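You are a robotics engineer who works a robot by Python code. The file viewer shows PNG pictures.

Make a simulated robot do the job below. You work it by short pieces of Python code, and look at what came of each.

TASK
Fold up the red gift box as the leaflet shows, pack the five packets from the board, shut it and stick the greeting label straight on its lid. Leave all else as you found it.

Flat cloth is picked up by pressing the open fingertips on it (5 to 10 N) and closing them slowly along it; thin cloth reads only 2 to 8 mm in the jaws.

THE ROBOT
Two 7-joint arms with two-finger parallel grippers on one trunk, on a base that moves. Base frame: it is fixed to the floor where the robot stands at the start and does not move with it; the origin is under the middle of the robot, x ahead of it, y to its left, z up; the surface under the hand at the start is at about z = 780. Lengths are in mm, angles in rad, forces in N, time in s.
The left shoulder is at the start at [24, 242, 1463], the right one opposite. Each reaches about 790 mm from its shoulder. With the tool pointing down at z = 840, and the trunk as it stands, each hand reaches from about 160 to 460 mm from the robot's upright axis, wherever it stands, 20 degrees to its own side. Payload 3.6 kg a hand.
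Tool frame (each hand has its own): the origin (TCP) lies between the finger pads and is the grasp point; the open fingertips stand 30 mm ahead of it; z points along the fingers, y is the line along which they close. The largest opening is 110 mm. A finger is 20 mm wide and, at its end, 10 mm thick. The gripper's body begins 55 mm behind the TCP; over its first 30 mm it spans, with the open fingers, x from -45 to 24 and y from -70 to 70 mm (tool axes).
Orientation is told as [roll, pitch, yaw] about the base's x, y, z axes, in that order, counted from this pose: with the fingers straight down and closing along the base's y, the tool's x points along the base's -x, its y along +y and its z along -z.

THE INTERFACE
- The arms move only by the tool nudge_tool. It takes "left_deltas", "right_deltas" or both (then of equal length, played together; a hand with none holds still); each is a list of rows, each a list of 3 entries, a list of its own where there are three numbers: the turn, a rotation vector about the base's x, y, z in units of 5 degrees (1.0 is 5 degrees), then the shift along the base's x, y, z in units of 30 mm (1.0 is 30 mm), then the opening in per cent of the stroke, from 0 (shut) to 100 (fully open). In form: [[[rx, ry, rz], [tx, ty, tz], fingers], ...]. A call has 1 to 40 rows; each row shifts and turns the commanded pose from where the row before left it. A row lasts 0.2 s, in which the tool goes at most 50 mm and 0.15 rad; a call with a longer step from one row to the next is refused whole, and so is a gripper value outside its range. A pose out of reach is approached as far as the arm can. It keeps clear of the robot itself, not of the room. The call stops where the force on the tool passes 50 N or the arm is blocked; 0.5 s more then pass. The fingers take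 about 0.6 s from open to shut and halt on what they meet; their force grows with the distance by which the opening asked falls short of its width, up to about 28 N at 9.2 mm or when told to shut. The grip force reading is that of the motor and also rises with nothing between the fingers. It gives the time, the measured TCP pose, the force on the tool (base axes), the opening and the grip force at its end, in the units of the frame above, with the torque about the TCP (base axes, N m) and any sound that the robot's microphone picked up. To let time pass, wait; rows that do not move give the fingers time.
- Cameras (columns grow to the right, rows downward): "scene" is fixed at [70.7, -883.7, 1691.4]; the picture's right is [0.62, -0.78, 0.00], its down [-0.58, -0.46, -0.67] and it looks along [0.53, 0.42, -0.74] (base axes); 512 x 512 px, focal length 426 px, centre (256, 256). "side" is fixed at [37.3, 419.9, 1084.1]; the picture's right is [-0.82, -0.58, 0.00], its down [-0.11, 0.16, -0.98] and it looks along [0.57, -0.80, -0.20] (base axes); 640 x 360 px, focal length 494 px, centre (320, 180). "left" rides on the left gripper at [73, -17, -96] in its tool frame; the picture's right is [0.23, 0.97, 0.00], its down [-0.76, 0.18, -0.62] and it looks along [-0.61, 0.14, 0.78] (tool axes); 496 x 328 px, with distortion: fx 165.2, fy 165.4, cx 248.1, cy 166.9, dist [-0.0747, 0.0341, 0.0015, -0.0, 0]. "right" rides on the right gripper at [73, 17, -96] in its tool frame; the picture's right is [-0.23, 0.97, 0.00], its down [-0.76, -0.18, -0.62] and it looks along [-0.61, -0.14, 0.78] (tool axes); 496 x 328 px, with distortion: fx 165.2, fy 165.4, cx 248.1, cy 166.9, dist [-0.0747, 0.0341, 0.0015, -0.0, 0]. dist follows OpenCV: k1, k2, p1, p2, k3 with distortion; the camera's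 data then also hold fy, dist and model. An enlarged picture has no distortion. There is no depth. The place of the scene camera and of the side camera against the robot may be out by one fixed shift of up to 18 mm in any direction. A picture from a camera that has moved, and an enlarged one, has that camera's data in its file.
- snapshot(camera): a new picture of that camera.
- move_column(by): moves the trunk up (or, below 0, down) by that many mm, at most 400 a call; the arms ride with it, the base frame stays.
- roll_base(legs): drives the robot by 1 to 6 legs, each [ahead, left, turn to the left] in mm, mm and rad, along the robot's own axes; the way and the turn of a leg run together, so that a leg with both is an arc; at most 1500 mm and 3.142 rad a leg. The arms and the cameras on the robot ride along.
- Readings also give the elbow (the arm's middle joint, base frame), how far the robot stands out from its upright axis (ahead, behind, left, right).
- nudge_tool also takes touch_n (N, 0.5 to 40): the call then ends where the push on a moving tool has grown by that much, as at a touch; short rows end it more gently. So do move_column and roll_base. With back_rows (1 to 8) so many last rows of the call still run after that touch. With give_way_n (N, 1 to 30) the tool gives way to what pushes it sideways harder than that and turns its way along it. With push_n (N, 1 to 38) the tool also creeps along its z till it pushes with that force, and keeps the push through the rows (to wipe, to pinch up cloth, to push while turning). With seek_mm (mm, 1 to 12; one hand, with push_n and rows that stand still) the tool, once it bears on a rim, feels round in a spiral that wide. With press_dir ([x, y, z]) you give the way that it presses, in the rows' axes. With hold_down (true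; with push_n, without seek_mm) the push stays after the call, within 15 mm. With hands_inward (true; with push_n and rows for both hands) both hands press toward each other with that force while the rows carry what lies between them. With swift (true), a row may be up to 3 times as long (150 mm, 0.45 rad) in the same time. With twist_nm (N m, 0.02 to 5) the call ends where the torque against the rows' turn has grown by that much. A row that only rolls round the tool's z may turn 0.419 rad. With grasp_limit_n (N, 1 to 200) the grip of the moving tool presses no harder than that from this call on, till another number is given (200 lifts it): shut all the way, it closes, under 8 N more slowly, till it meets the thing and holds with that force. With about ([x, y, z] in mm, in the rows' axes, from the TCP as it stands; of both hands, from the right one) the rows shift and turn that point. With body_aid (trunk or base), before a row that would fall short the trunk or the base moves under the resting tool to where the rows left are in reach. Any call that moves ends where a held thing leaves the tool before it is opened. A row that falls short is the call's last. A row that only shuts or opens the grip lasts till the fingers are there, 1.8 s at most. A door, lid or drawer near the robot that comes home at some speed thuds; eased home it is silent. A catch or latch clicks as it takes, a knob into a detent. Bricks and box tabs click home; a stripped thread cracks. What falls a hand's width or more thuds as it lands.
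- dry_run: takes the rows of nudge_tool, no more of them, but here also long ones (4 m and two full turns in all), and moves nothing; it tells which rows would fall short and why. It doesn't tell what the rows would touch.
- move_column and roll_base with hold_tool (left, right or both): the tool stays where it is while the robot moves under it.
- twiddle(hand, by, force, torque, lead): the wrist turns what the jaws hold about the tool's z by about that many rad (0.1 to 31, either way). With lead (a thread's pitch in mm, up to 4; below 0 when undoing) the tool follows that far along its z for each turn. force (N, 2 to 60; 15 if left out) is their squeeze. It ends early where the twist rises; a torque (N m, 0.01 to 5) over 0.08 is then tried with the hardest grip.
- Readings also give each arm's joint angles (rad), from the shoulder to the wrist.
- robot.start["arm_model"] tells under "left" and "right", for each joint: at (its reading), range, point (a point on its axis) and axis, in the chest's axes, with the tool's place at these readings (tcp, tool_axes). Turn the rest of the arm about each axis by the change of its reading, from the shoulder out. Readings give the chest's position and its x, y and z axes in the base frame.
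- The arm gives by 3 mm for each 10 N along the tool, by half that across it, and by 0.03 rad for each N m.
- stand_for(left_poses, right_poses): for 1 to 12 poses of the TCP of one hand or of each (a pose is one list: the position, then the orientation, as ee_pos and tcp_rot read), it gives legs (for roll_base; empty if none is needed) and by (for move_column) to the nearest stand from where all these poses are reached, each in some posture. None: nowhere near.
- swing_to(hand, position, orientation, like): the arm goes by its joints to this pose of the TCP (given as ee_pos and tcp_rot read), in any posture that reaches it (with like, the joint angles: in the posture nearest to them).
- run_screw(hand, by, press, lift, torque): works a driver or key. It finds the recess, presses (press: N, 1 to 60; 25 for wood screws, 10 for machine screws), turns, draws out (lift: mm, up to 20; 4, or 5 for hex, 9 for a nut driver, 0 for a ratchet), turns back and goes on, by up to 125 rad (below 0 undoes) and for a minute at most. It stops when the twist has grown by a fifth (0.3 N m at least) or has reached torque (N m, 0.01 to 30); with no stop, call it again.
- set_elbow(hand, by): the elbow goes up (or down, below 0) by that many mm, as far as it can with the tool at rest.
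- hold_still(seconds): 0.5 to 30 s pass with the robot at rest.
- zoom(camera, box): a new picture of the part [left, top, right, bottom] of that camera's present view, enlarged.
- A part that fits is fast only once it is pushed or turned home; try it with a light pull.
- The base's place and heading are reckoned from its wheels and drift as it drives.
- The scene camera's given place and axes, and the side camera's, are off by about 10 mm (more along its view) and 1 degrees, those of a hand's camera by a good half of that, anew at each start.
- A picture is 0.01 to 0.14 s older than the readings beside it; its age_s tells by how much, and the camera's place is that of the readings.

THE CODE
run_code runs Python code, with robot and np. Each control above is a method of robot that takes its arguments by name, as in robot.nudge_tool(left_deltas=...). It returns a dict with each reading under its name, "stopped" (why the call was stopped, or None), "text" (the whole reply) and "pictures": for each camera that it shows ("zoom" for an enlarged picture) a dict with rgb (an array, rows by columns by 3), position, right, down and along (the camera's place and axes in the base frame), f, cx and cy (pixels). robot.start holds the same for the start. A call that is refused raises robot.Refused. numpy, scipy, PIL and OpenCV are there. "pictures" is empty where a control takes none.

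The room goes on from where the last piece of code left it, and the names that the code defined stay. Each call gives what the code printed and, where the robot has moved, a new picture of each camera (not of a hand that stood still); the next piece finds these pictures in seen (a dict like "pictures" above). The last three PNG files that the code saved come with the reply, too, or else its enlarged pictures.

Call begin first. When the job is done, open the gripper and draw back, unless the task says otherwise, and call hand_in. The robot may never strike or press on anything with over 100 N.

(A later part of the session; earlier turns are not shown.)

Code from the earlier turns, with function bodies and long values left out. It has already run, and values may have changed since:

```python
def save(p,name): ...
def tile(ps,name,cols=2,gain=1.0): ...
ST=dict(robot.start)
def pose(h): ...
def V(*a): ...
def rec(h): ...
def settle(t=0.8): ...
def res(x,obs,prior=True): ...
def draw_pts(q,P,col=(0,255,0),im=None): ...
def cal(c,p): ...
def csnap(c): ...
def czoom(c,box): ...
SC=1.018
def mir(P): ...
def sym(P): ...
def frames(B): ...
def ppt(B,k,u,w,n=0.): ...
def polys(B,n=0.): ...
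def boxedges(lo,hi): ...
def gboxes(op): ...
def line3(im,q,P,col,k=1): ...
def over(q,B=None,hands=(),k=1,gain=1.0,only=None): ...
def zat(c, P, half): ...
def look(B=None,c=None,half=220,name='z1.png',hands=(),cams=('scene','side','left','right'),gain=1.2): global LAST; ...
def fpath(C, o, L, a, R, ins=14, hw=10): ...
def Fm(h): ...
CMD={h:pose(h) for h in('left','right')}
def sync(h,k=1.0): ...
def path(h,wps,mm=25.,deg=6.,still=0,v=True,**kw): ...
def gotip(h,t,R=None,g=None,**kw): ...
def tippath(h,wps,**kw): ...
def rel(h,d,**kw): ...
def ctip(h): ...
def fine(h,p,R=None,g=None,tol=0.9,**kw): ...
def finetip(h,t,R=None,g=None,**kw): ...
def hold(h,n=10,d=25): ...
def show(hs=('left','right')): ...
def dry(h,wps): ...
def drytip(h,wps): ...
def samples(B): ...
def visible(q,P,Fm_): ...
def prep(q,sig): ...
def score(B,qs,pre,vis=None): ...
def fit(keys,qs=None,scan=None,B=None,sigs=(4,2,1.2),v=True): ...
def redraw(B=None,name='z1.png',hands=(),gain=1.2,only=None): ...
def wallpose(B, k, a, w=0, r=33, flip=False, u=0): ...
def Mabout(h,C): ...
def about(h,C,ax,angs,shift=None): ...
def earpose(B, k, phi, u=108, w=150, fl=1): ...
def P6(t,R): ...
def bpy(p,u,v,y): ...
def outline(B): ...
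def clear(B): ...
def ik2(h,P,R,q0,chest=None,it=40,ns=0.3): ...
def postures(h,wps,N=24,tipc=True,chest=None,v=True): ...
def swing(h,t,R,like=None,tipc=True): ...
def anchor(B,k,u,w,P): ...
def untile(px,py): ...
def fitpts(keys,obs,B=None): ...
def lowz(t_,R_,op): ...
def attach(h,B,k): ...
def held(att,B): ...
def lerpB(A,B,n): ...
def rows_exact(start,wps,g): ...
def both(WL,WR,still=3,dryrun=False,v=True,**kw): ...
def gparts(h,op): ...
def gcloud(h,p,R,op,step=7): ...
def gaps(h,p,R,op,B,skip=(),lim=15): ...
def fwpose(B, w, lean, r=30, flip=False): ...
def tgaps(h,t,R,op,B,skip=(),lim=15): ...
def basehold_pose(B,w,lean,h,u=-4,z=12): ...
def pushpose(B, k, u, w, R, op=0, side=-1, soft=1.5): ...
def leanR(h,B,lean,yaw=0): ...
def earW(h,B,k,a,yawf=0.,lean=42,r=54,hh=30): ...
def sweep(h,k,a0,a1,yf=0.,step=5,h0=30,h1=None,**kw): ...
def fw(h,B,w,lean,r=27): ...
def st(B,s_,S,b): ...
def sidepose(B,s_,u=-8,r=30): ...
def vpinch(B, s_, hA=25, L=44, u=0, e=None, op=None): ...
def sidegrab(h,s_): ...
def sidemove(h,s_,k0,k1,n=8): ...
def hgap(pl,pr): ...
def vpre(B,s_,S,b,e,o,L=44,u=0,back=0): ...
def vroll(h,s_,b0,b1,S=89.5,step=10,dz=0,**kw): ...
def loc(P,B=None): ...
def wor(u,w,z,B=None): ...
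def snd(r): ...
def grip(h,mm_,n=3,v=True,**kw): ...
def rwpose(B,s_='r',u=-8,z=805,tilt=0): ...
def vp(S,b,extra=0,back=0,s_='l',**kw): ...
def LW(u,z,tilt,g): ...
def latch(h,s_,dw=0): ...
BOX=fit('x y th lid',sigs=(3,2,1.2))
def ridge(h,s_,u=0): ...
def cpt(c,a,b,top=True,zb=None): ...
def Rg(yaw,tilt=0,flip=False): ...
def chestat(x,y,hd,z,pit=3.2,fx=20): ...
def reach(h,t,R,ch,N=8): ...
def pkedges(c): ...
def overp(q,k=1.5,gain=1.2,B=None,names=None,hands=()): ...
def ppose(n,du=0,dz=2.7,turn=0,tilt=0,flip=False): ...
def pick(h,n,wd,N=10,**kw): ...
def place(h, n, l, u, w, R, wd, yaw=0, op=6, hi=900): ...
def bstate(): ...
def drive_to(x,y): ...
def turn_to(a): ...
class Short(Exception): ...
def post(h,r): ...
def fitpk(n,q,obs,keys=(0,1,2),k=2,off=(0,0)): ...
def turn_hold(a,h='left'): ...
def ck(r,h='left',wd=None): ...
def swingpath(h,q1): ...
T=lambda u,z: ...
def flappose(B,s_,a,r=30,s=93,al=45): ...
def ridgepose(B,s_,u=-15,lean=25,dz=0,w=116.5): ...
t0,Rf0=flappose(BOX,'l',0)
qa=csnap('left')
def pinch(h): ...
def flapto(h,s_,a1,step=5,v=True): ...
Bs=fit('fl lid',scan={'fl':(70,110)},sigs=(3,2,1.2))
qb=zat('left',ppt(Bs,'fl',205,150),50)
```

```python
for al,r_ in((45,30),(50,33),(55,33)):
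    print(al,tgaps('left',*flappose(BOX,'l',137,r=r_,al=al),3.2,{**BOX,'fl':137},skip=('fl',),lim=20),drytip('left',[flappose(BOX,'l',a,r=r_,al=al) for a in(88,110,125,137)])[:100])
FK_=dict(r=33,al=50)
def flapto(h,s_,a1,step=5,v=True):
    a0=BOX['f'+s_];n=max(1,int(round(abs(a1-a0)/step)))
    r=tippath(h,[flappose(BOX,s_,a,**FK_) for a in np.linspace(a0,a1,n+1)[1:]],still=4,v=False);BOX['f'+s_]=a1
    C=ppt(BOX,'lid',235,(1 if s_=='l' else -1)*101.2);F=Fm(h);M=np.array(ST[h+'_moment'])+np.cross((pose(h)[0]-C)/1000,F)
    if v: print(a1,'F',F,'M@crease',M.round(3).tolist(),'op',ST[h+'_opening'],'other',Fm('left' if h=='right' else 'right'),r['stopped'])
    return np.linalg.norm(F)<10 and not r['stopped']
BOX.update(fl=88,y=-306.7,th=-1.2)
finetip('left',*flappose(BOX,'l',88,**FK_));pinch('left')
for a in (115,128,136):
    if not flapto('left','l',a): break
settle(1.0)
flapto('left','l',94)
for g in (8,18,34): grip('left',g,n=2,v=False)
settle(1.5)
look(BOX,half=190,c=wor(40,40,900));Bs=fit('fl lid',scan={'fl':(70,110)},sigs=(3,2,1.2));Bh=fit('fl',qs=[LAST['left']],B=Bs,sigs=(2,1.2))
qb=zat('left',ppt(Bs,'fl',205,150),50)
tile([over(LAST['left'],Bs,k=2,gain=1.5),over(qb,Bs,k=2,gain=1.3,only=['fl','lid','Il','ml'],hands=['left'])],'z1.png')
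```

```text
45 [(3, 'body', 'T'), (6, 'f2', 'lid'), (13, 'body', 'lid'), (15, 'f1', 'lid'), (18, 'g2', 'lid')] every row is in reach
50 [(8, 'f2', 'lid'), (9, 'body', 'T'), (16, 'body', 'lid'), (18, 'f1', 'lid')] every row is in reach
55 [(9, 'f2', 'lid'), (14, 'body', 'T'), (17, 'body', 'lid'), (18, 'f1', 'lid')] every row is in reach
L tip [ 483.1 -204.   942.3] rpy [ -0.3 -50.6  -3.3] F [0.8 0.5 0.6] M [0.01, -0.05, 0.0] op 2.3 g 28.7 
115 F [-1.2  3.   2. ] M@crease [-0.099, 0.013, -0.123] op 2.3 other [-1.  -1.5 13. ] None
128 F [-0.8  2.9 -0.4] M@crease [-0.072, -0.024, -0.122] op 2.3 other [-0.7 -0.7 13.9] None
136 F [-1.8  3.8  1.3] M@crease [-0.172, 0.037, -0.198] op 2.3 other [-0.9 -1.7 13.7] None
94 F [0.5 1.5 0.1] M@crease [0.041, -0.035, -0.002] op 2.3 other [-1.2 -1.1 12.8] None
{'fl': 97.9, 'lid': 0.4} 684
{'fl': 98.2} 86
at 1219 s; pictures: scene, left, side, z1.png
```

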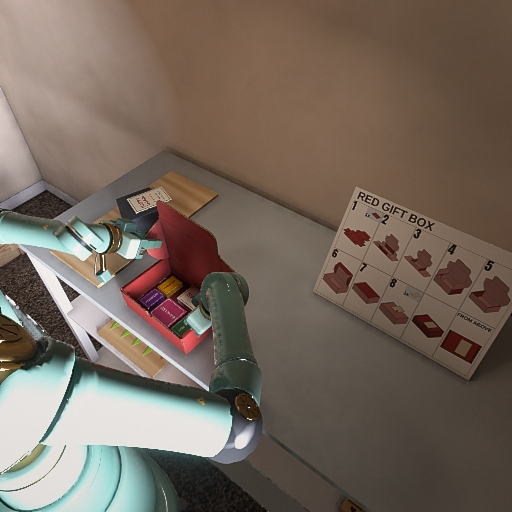

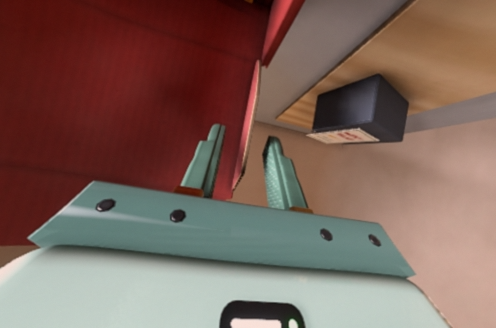

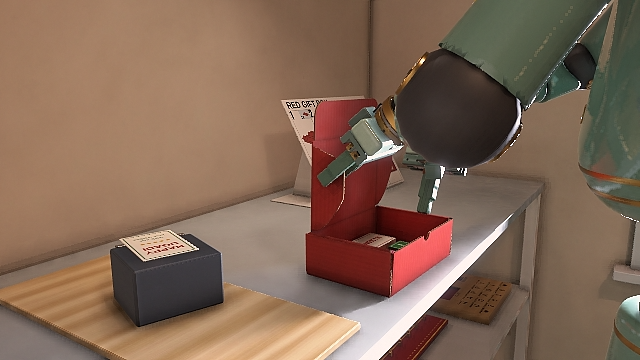

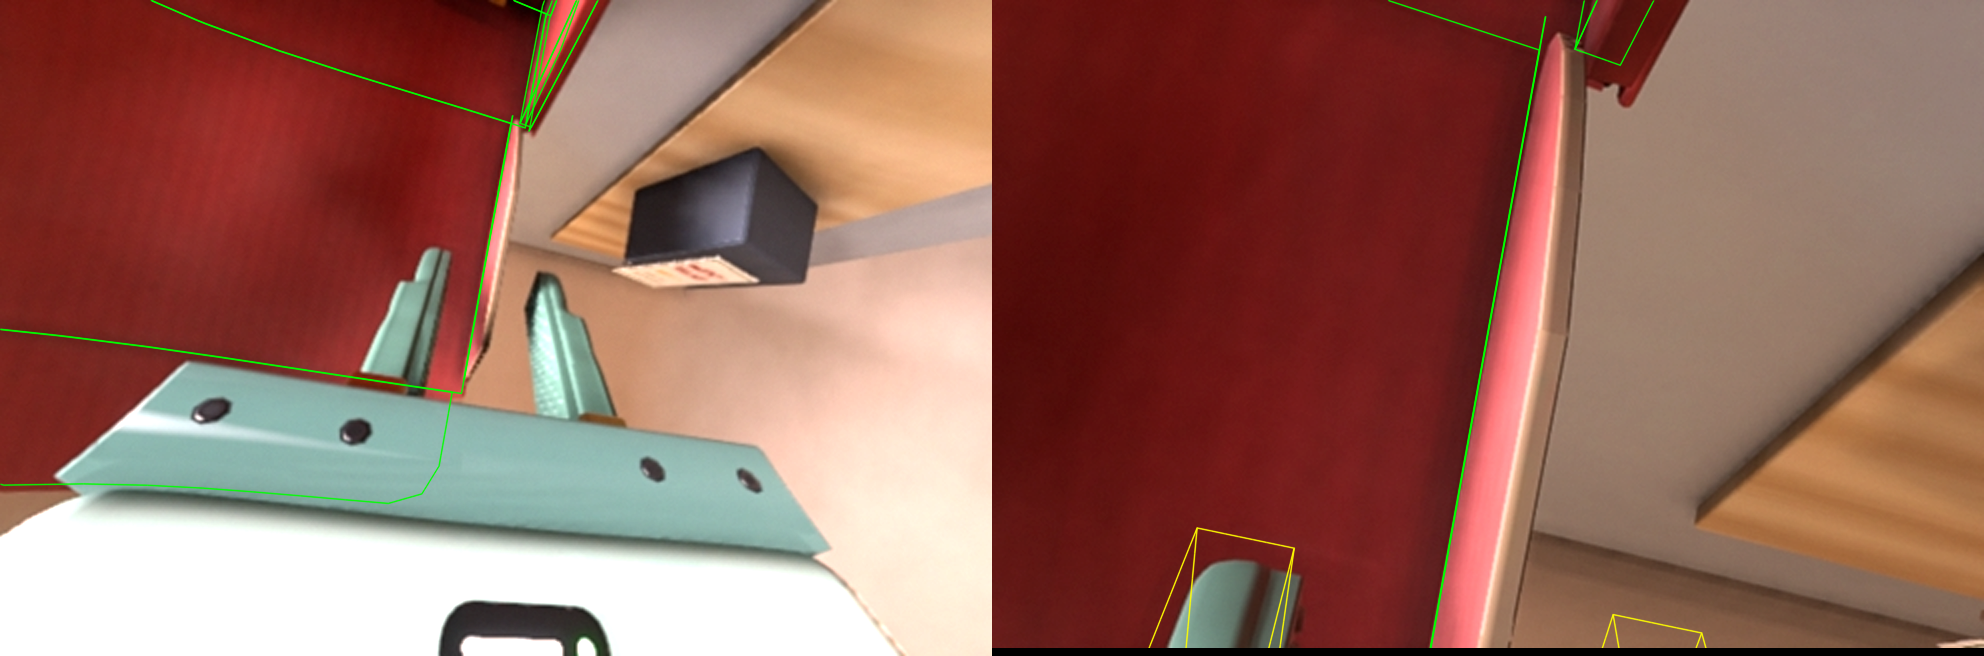

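```python
BOX.update(fl=93)
Rf=CMD['left'][1];ck(rel('left',-60*Rf[:,2],mm=12,v=False))
tl,Rl=ridgepose(BOX,'l',u=-30,dz=8,w=115.5)
WL=[(V(390,-150,990),Rg(-40,20),0),(tl+[-10,30,70],Rl),(tl,Rl)];d=drytip('left',WL);print(d,tgaps('left',*ridgepose(BOX,'l',u=-30,w=115.5),0,BOX,skip=('Sl','ml','Il','eFl','eBl'),lim=30));assert 'every' in d
tippath('left',WL,still=2,v=False);finetip('left',tl,Rl);hold('left',14,d=16)
sync('right');rel('right',[0,-5,20],mm=8,v=False,still=2);sync('right')
t0,Rf0=flappose(BOX,'r',0,**FK_)
WR=[(V(420,-490,930),CMD['right'][1],30),(V(450,-540,1000),Rf0),(t0-95*Rf0[:,2],Rf0),(t0-55*Rf0[:,2],Rf0)]
d=drytip('right',WR+[flappose(BOX,'r',a,**FK_) for a in(0,30,60,90,110,136)]);print(d);assert 'every' in d
print(hgap((*pose('left'),0),(flappose(BOX,'r',136,**FK_)[0]-30*flappose(BOX,'r',136,**FK_)[1][:,2],flappose(BOX,'r',136,**FK_)[1],3)))
tippath('right',WR,still=2)
look(BOX,half=190,c=wor(40,-40,900));Bs=fit('x y th lid fl fr T',sigs=(3,2,1.2));redraw(Bs,hands=['right'])
```

```text
every row is in reach [(26, 'conn', 'fl'), (27, 'body', 'fl')]
L tip [ 410.6 -191.3  849. ] rpy [ -0.3 -25.4 -91.4] F [-3.3  2.  11.8] M [-0.2, 0.06, -0.04] op 0.0 g 19.8 
every row is in reach
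34
R tip [ 508.  -487.2  981.6] rpy [ -1.  -50.2  89.6] F [-0.4  0.5  0.4] M [0.0, -0.02, 0.01] op 33.0 g 0.1 
{'x': 439.5, 'y': -306.4, 'th': -1.5, 'lid': 0.9, 'fl': 92.3, 'fr': 1.2, 'T': 0.4} 1154
at 1235 s; pictures: scene, right, left, side, z1.png
```

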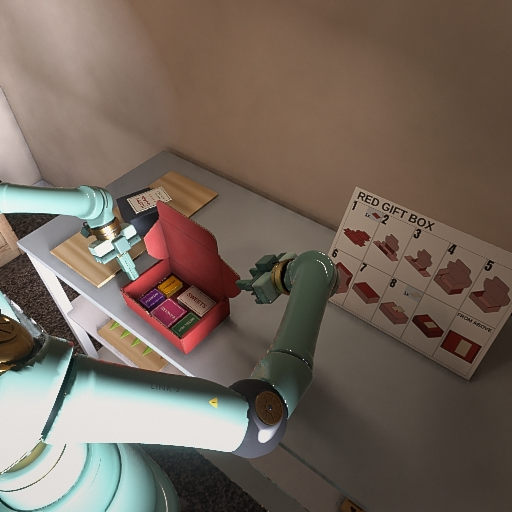

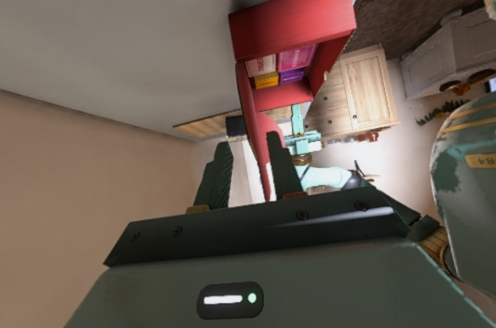

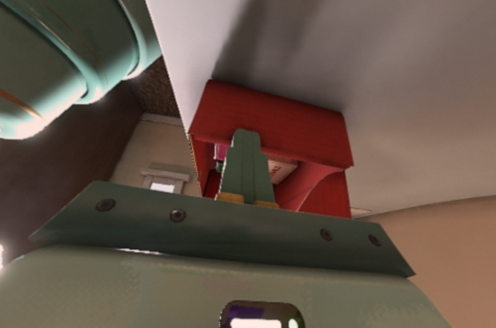

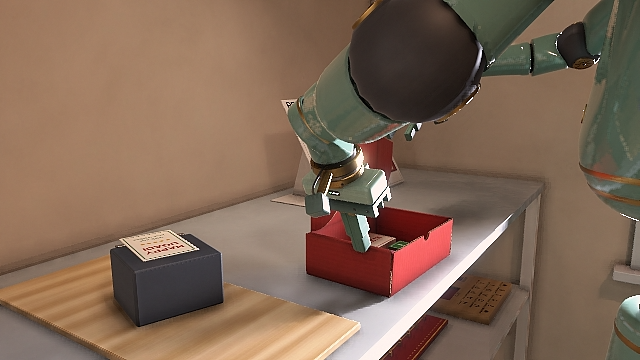

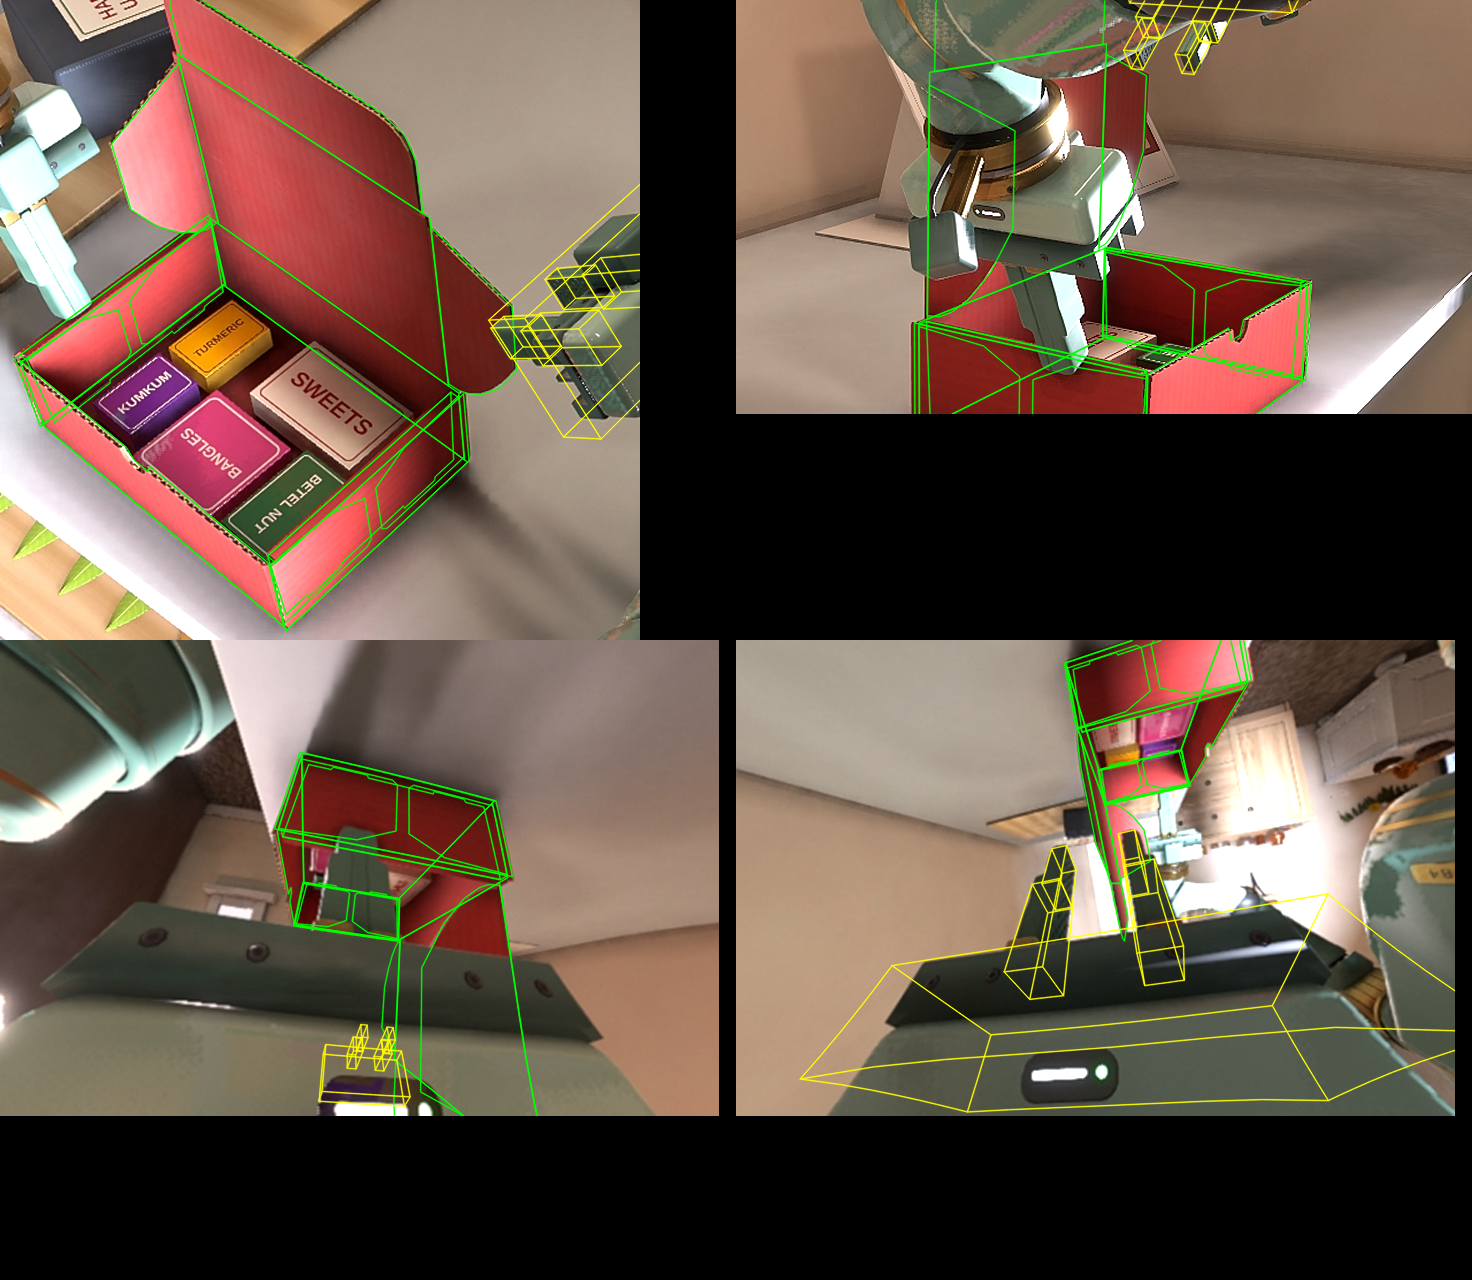

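```python
BOX.update(x=438.8,y=-306.6,th=-1.5,lid=0.9,fl=92.3,fr=0.8)
t0,Rf0=flappose(BOX,'r',0.8,**FK_)
gotip('right',t0-50*Rf0[:,2],Rf0,v=False);finetip('right',t0,Rf0,mm=10);show('right')
qb=zat('right',ppt(BOX,'fr',205,-150),50);im0=over(qb,BOX,k=2,gain=1.5,only=['fr','lid'],hands=['right'])
pinch('right')
ok=np.linalg.norm(Fm('right'))<6
for a in (15,35,60,90,110,125,136):
    if not ok: break
    ok=flapto('right','r',a)
if ok:
    settle(1.0);flapto('right','r',94)
    for g in (8,18,34): grip('right',g,n=2,v=False)
    settle(1.5)
look(BOX,half=190,c=wor(40,-40,900));Bs=fit('x y th fr fl lid',sigs=(3,2,1.2))
qb=zat('right',ppt(Bs,'fr',205,-150),50)
tile([im0,over(qb,Bs,k=2,gain=1.3,only=['fr','lid','Ir','mr'],hands=['right']),over(LAST['scene'],Bs,k=1.3),over(LAST['side'],Bs,k=1.5)],'z1.png')
```

```text
R tip [ 509.9 -444.1  943.6] rpy [ -1.4 -50.3  88.8] F [-0.2 -0.5 -0.3] M [0.0, 0.01, 0.02] op 33.0 g 0.1 
R tip [ 510.9 -444.2  943.7] rpy [ -1.8 -50.2  88.9] F [1.7 0.3 1.6] M [0.19, -0.15, -0.06] op 2.1 g 28.1 
15 F [ 0.1 -1.1  3.3] M@crease [0.06, -0.062, 0.044] op 2.1 other [-3.9  1.9 14.3] None
35 F [-0.4 -0.4  1.9] M@crease [0.053, -0.055, 0.096] op 2.1 other [-2.7  1.5 14.1] None
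60 F [-2.1 -3.5  3.8] M@crease [-0.047, 0.133, 0.081] op 2.1 other [-1.6  0.7 13.5] None
90 F [ 0.4 -1.8  3.5] M@crease [-0.059, 0.119, 0.133] op 2.1 other [-0.7  0.5 14.1] None
110 F [ 0.5 -2.2  2.3] M@crease [0.059, -0.02, 0.125] op 2.1 other [-2.5  0.5 13. ] None
125 F [-0.3 -0.9  2.9] M@crease [0.199, 0.167, 0.062] op 2.1 other [-2.   1.4 14.1] None
136 F [-2.7  0.   3.3] M@crease [0.27, 0.166, 0.104] op 2.1 other [-1.1  1.2 12.8] None
94 F [-0.9  0.5  2.3] M@crease [-0.068, 0.113, -0.004] op 2.1 other [-2.1  0.9 13.6] None
{'x': 440.8, 'y': -307.0, 'th': -1.4, 'fr': 95.1, 'fl': 93.0, 'lid': 1.2} 764
at 1264 s; pictures: scene, right, side, z1.png
```

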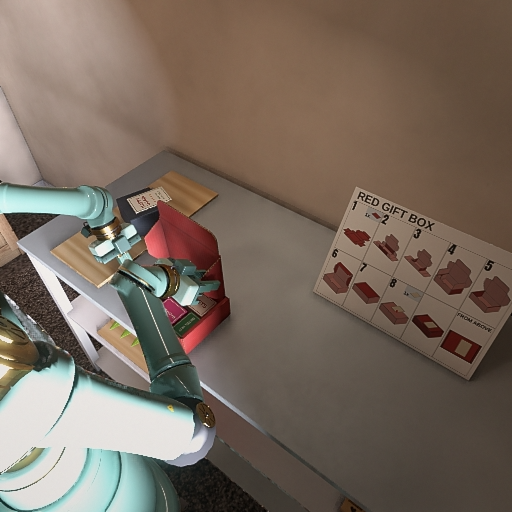

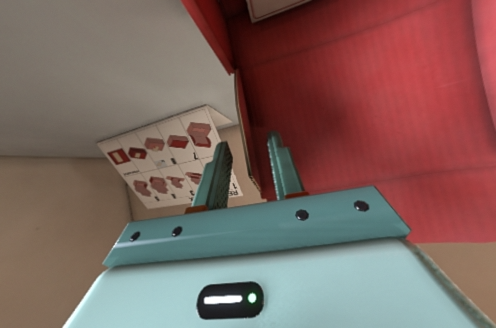

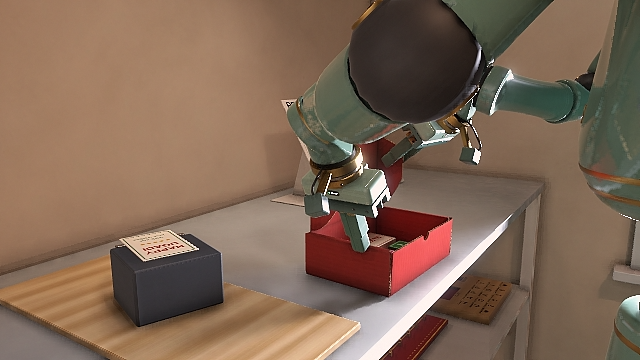

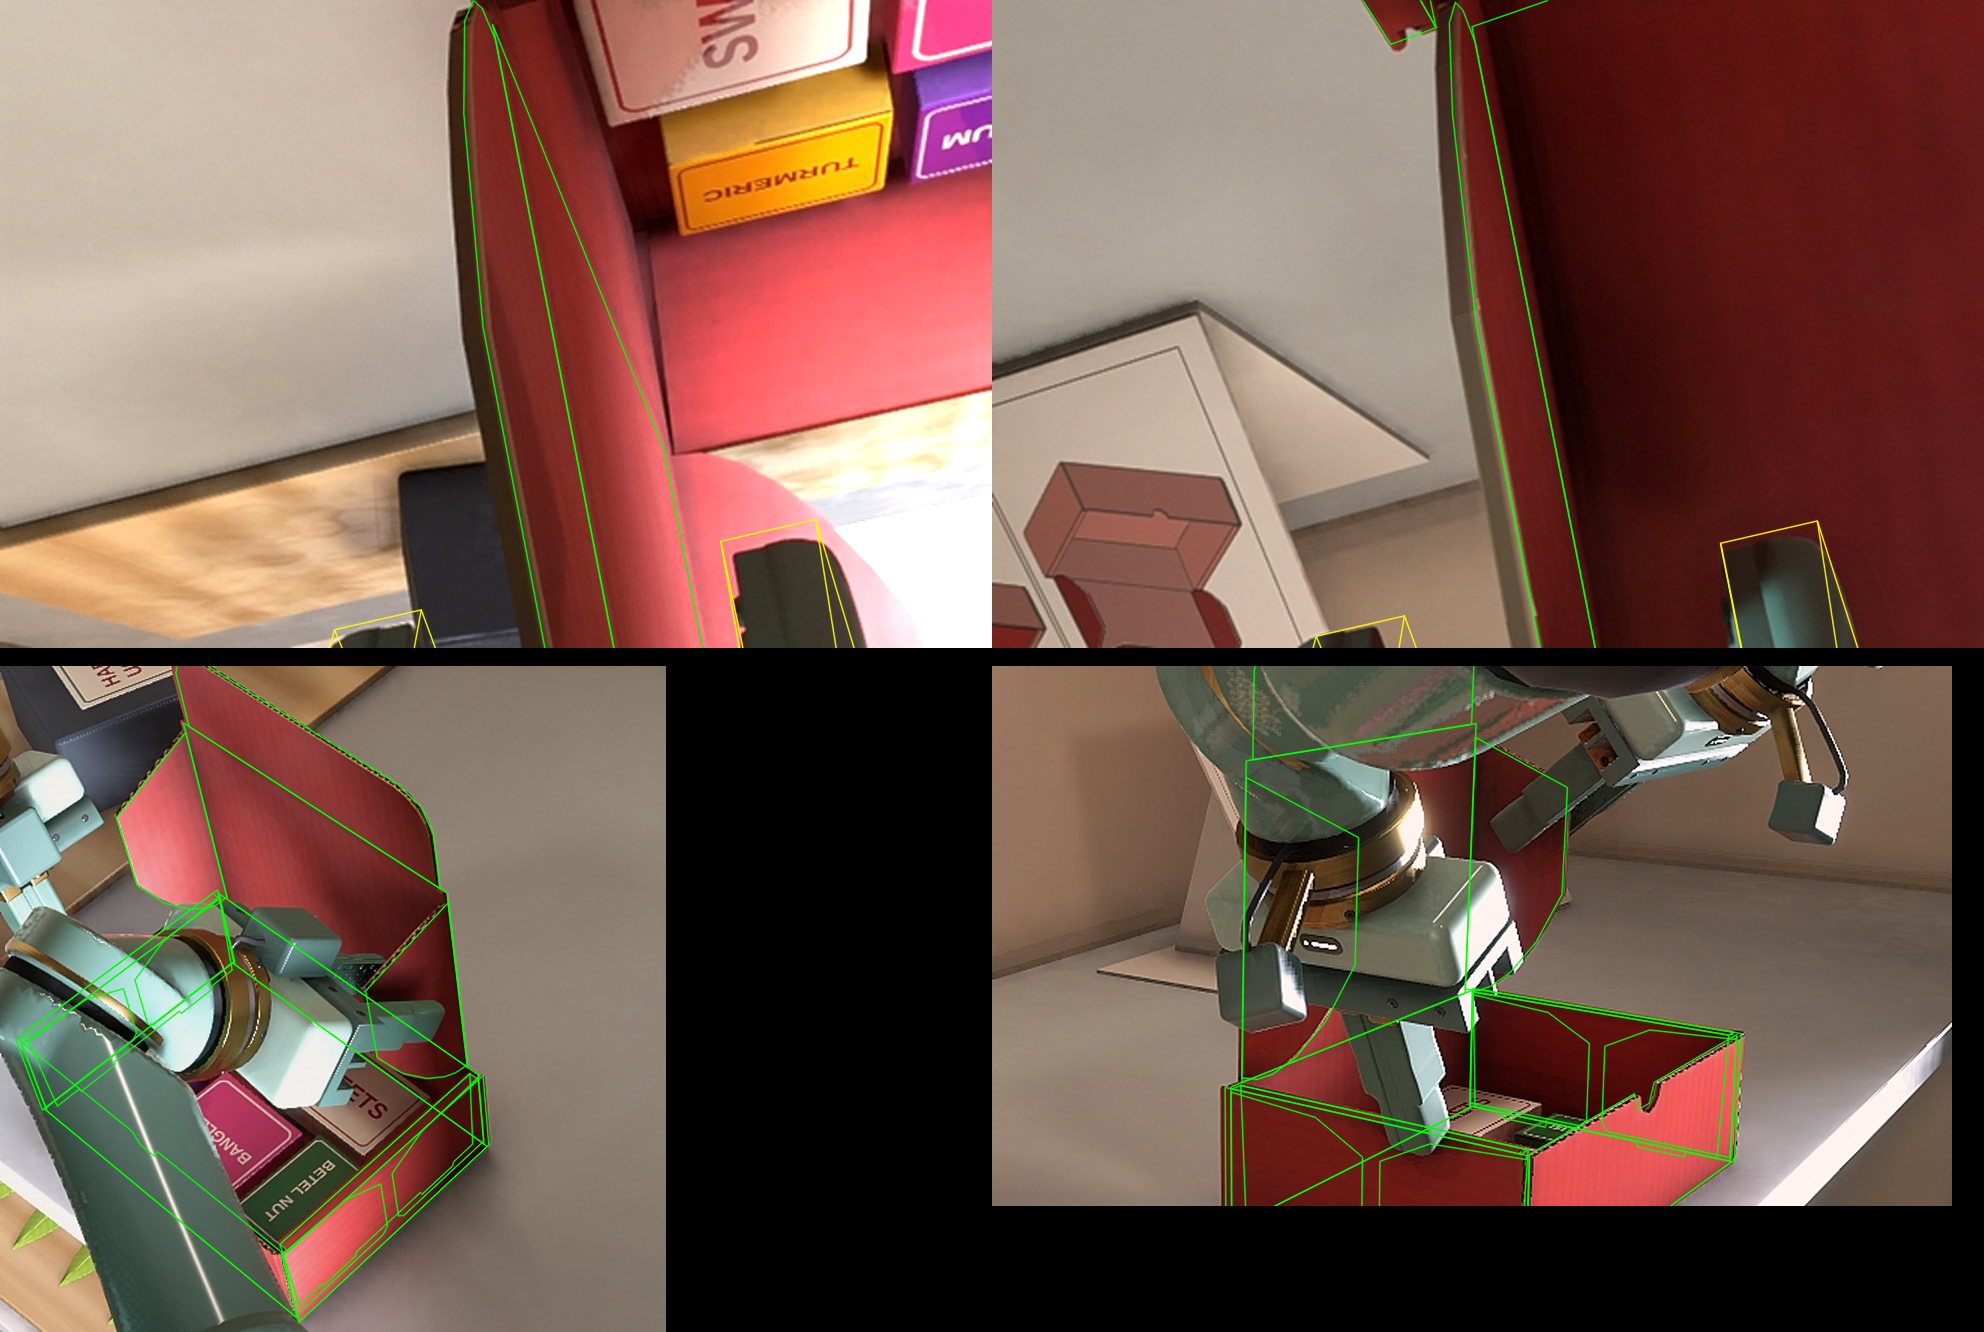

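```python
BOX.update(x=439.5,y=-306.8,th=-1.5,lid=1.0,fl=92.5,fr=94,T=0)
Rf=CMD['right'][1];ck(rel('right',-62*Rf[:,2],mm=12,v=False),'right')
def tuckpose(B,a,r=27,w=-25,al=25):
    R,t=frames({**B,'T':a})['T'];d=R@V(1,0,0);ww=R@V(0,1,0);a_=np.radians(al)
    z=-d*np.cos(a_)+ww*np.sin(a_);x=-ww*np.cos(a_)-d*np.sin(a_)
    return R@V(291.8*SC+r,w,0)+t,np.stack([x,np.cross(z,x),z],1)
for a in(0,50,102):
    t_,R_=tuckpose(BOX,a);print(a,t_,tgaps('right',t_,R_,3.2,{**BOX,'T':a},skip=('T',),lim=25),hgap((*pose('left'),0),(t_-30*R_[:,2],R_,3)))
t0,Rt0=tuckpose(BOX,0)
WR=[(V(400,-430,1060),Rg(45,20)),(V(450,-390,1105),Rt0),(t0-70*Rt0[:,2],Rt0),(t0-50*Rt0[:,2],Rt0)]
print(ST['right_joint angles'],drytip('right',WR+[tuckpose(BOX,a) for a in(0,25,50,75,102)]))
sols=postures('right',[(t0-70*Rt0[:,2],Rt0)]+[tuckpose(BOX,a) for a in(0,25,50,75,102)])
```

```text
0 [ 513.1 -333.7 1028.4] [(21, 'f1', 'lid'), (21, 'f2', 'lid')] 166
50 [ 492.6 -333.2 1018.4] [(21, 'f1', 'lid'), (21, 'f2', 'lid')] 151
102 [ 487.3 -333.1  995.3] [(18, 'f1', 'lid'), (21, 'f2', 'lid'), (24, 'body', 'fr')] 136
[0.396, 0.405, -1.068, 2.138, 0.309, -1.951, 1.801] every row is in reach
0.49 [1.19, 0.44, -1.02, 1.52, 1.96, -1.83, -0.03] -> [0.3, 0.39, -1.08, 1.56, -1.57, -0.82, 0.74] err 0.0 elbow [ 313.5 -659.1 1215. ] 1039
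-15.82 [1.4, 0.52, -1.35, 1.52, -2.0, 1.54, 2.1] -> [1.84, -0.4, -2.57, 2.29, -2.86, 2.06, 3.0] err 1.582 elbow [ 321.3 -678.5 1268.5] 1218
at 1266 s; pictures: scene, right, side
```

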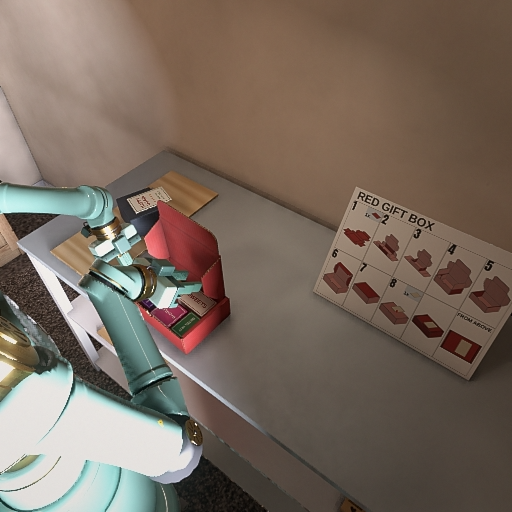

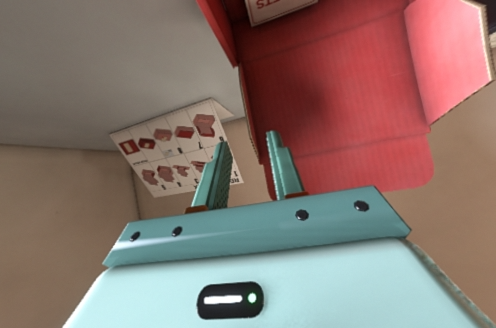

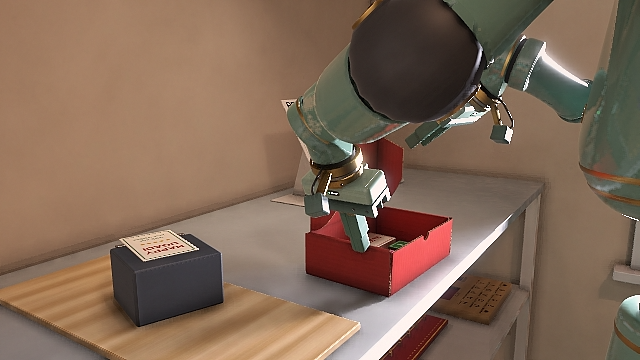

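```python
ck(tippath('right',WR,still=2),'right')
look(BOX,half=190,c=wor(60,-20,960));Bh=fit('lid T',qs=[LAST['right']],sigs=(3,2,1.2));Bs=fit('lid T',sigs=(3,2,1.2))
qb=zat('right',ppt(BOX,'T',330,-60),70)
tile([over(LAST['right'],BOX,k=2,gain=1.3),over(qb,BOX,k=2,gain=1.3,only=['T','lid','fr'],hands=['right']),over(LAST['scene'],BOX,k=1.3,hands=['right'])],'z1.png')
```

```text
R tip [ 511.5 -355.6 1074.8] rpy [ -1.1 -24.9  89. ] F [-0.2  0.5 -0.8] M [0.02, 0.04, 0.03] op 34.2 g 0.0 
{'lid': 1.0, 'T': 1.3} 259
{'lid': 0.8, 'T': 2.7} 767
at 1271 s; pictures: scene, right, side, z1.png
```

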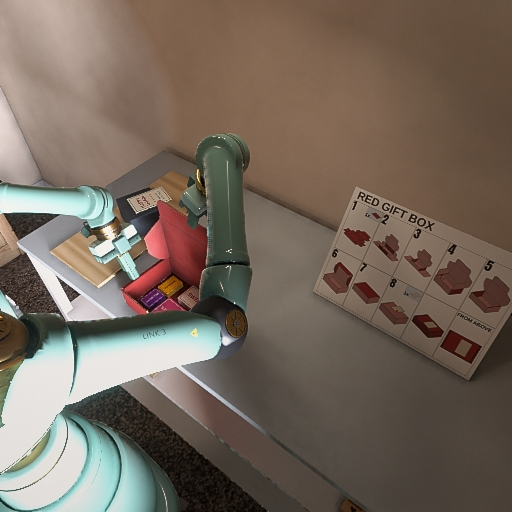

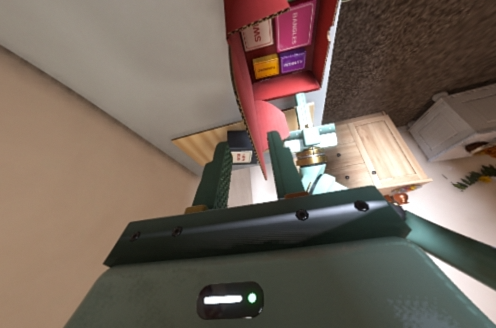

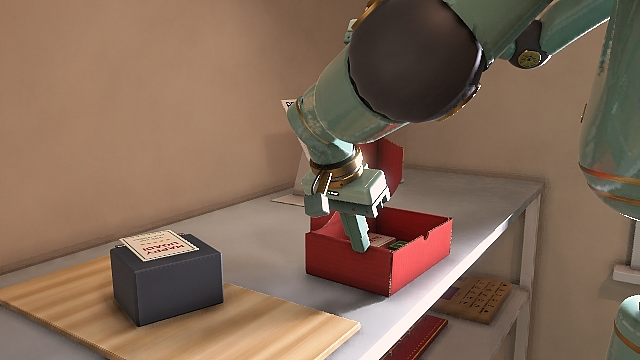

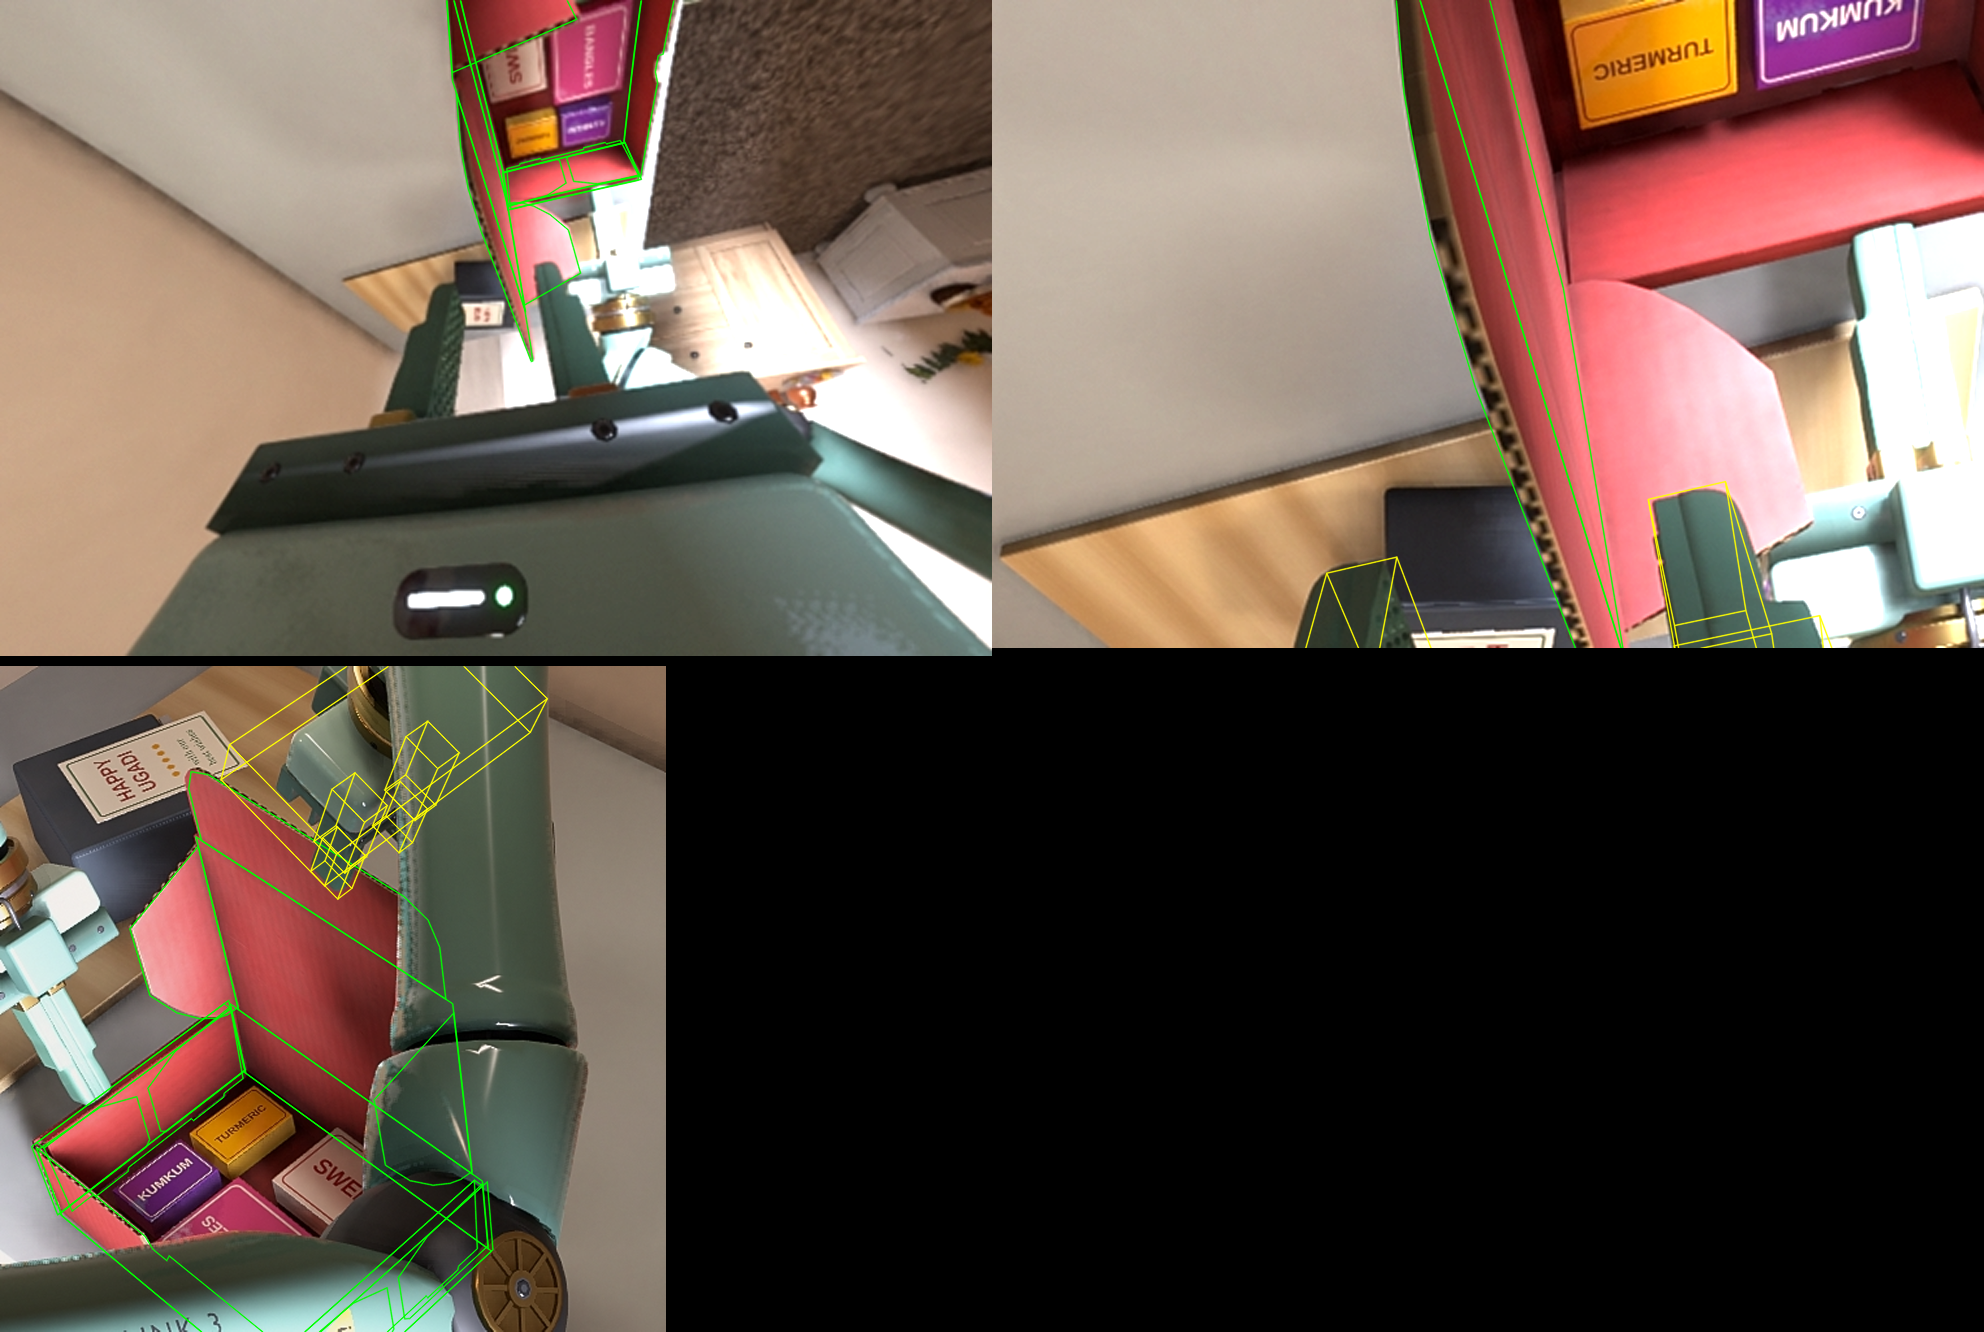

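```python
BOX.update(T=1.5,lid=1.0)
finetip('right',*tuckpose(BOX,1.5),mm=10);pinch('right')
def tuckto(a1,lid=None,step=5):
    B1={**BOX,'T':a1,'lid':BOX['lid'] if lid is None else lid};n=max(1,int(round(max(abs(a1-BOX['T']),2*abs(B1['lid']-BOX['lid']))/step)))
    r=tippath('right',[tuckpose(b,b['T']) for b in lerpB(BOX,B1,n)],still=4,v=False);BOX.update(B1)
    C=ppt(BOX,'lid',291.8,-25);F=Fm('right');M=np.array(ST['right_moment'])+np.cross((pose('right')[0]-C)/1000,F)
    print(a1,BOX['lid'],'F',F,'M@crease',M.round(3).tolist(),'op',ST['right_opening'],'other',Fm('left'),r['stopped'])
    return np.linalg.norm(F)<10 and not r['stopped']
ok=np.linalg.norm(Fm('right'))<6
for a in (15,35,60,82,102):
    if not ok: break
    ok=tuckto(a)
qa=zat('scene',wor(40,0,950),170)
if ok:
    tuckto(64)
    for g in (8,18,36): grip('right',g,n=2,v=False)
    ck(rel('right',-62*CMD['right'][1][:,2],mm=12,still=2),'right')
look(BOX,half=190,c=wor(30,-20,930));Bs=fit('lid T fl fr',scan={'T':(45,80)},sigs=(3,2,1.2));redraw(Bs);save(qa,'a.png')
```

```text
R tip [ 511.3 -334.7 1028.9] rpy [ -2.6 -25.2  89.9] F [-0.7  0.9  0. ] M [0.01, 0.04, 0.03] op 2.4 g 28.4 
15 1.0 F [-1.9 -1.6 -0.4] M@crease [0.169, 0.143, 0.047] op 2.4 other [-0.9  1.  13.3] None
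35 1.0 F [-1.   0.7  0.1] M@crease [0.017, 0.298, 0.024] op 2.5 other [-0.5  0.4 12.7] None
60 1.0 F [-2.5 -0.8  0.2] M@crease [0.09, 0.171, 0.3] op 2.4 other [-0.1  0.4 13.1] None
82 1.0 F [-1.2 -1.1 -1.5] M@crease [-0.098, 0.198, 0.36] op 2.4 other [-0.3  1.1 13. ] None
102 1.0 F [-1.1  1.3  0.6] M@crease [-0.251, 0.515, -0.061] op 2.5 other [ 2.2  0.8 14.9] None
64 1.0 F [-0.7 -0.3 -0.9] M@crease [-0.273, 0.17, -0.123] op 2.4 other [-1.8  1.7 14. ] None
R tip [ 436.9 -357.4 1036.3] rpy [-67.5 -10.1 111.3] F [0.3 0.2 0.4] M [0.0, 0.0, 0.0] op 36.7 g 0.0 
{'lid': -1.4, 'T': 66.5, 'fl': 92.1, 'fr': 96.5} 861
at 1297 s; pictures: scene, right, side, z1.png, a.png
```

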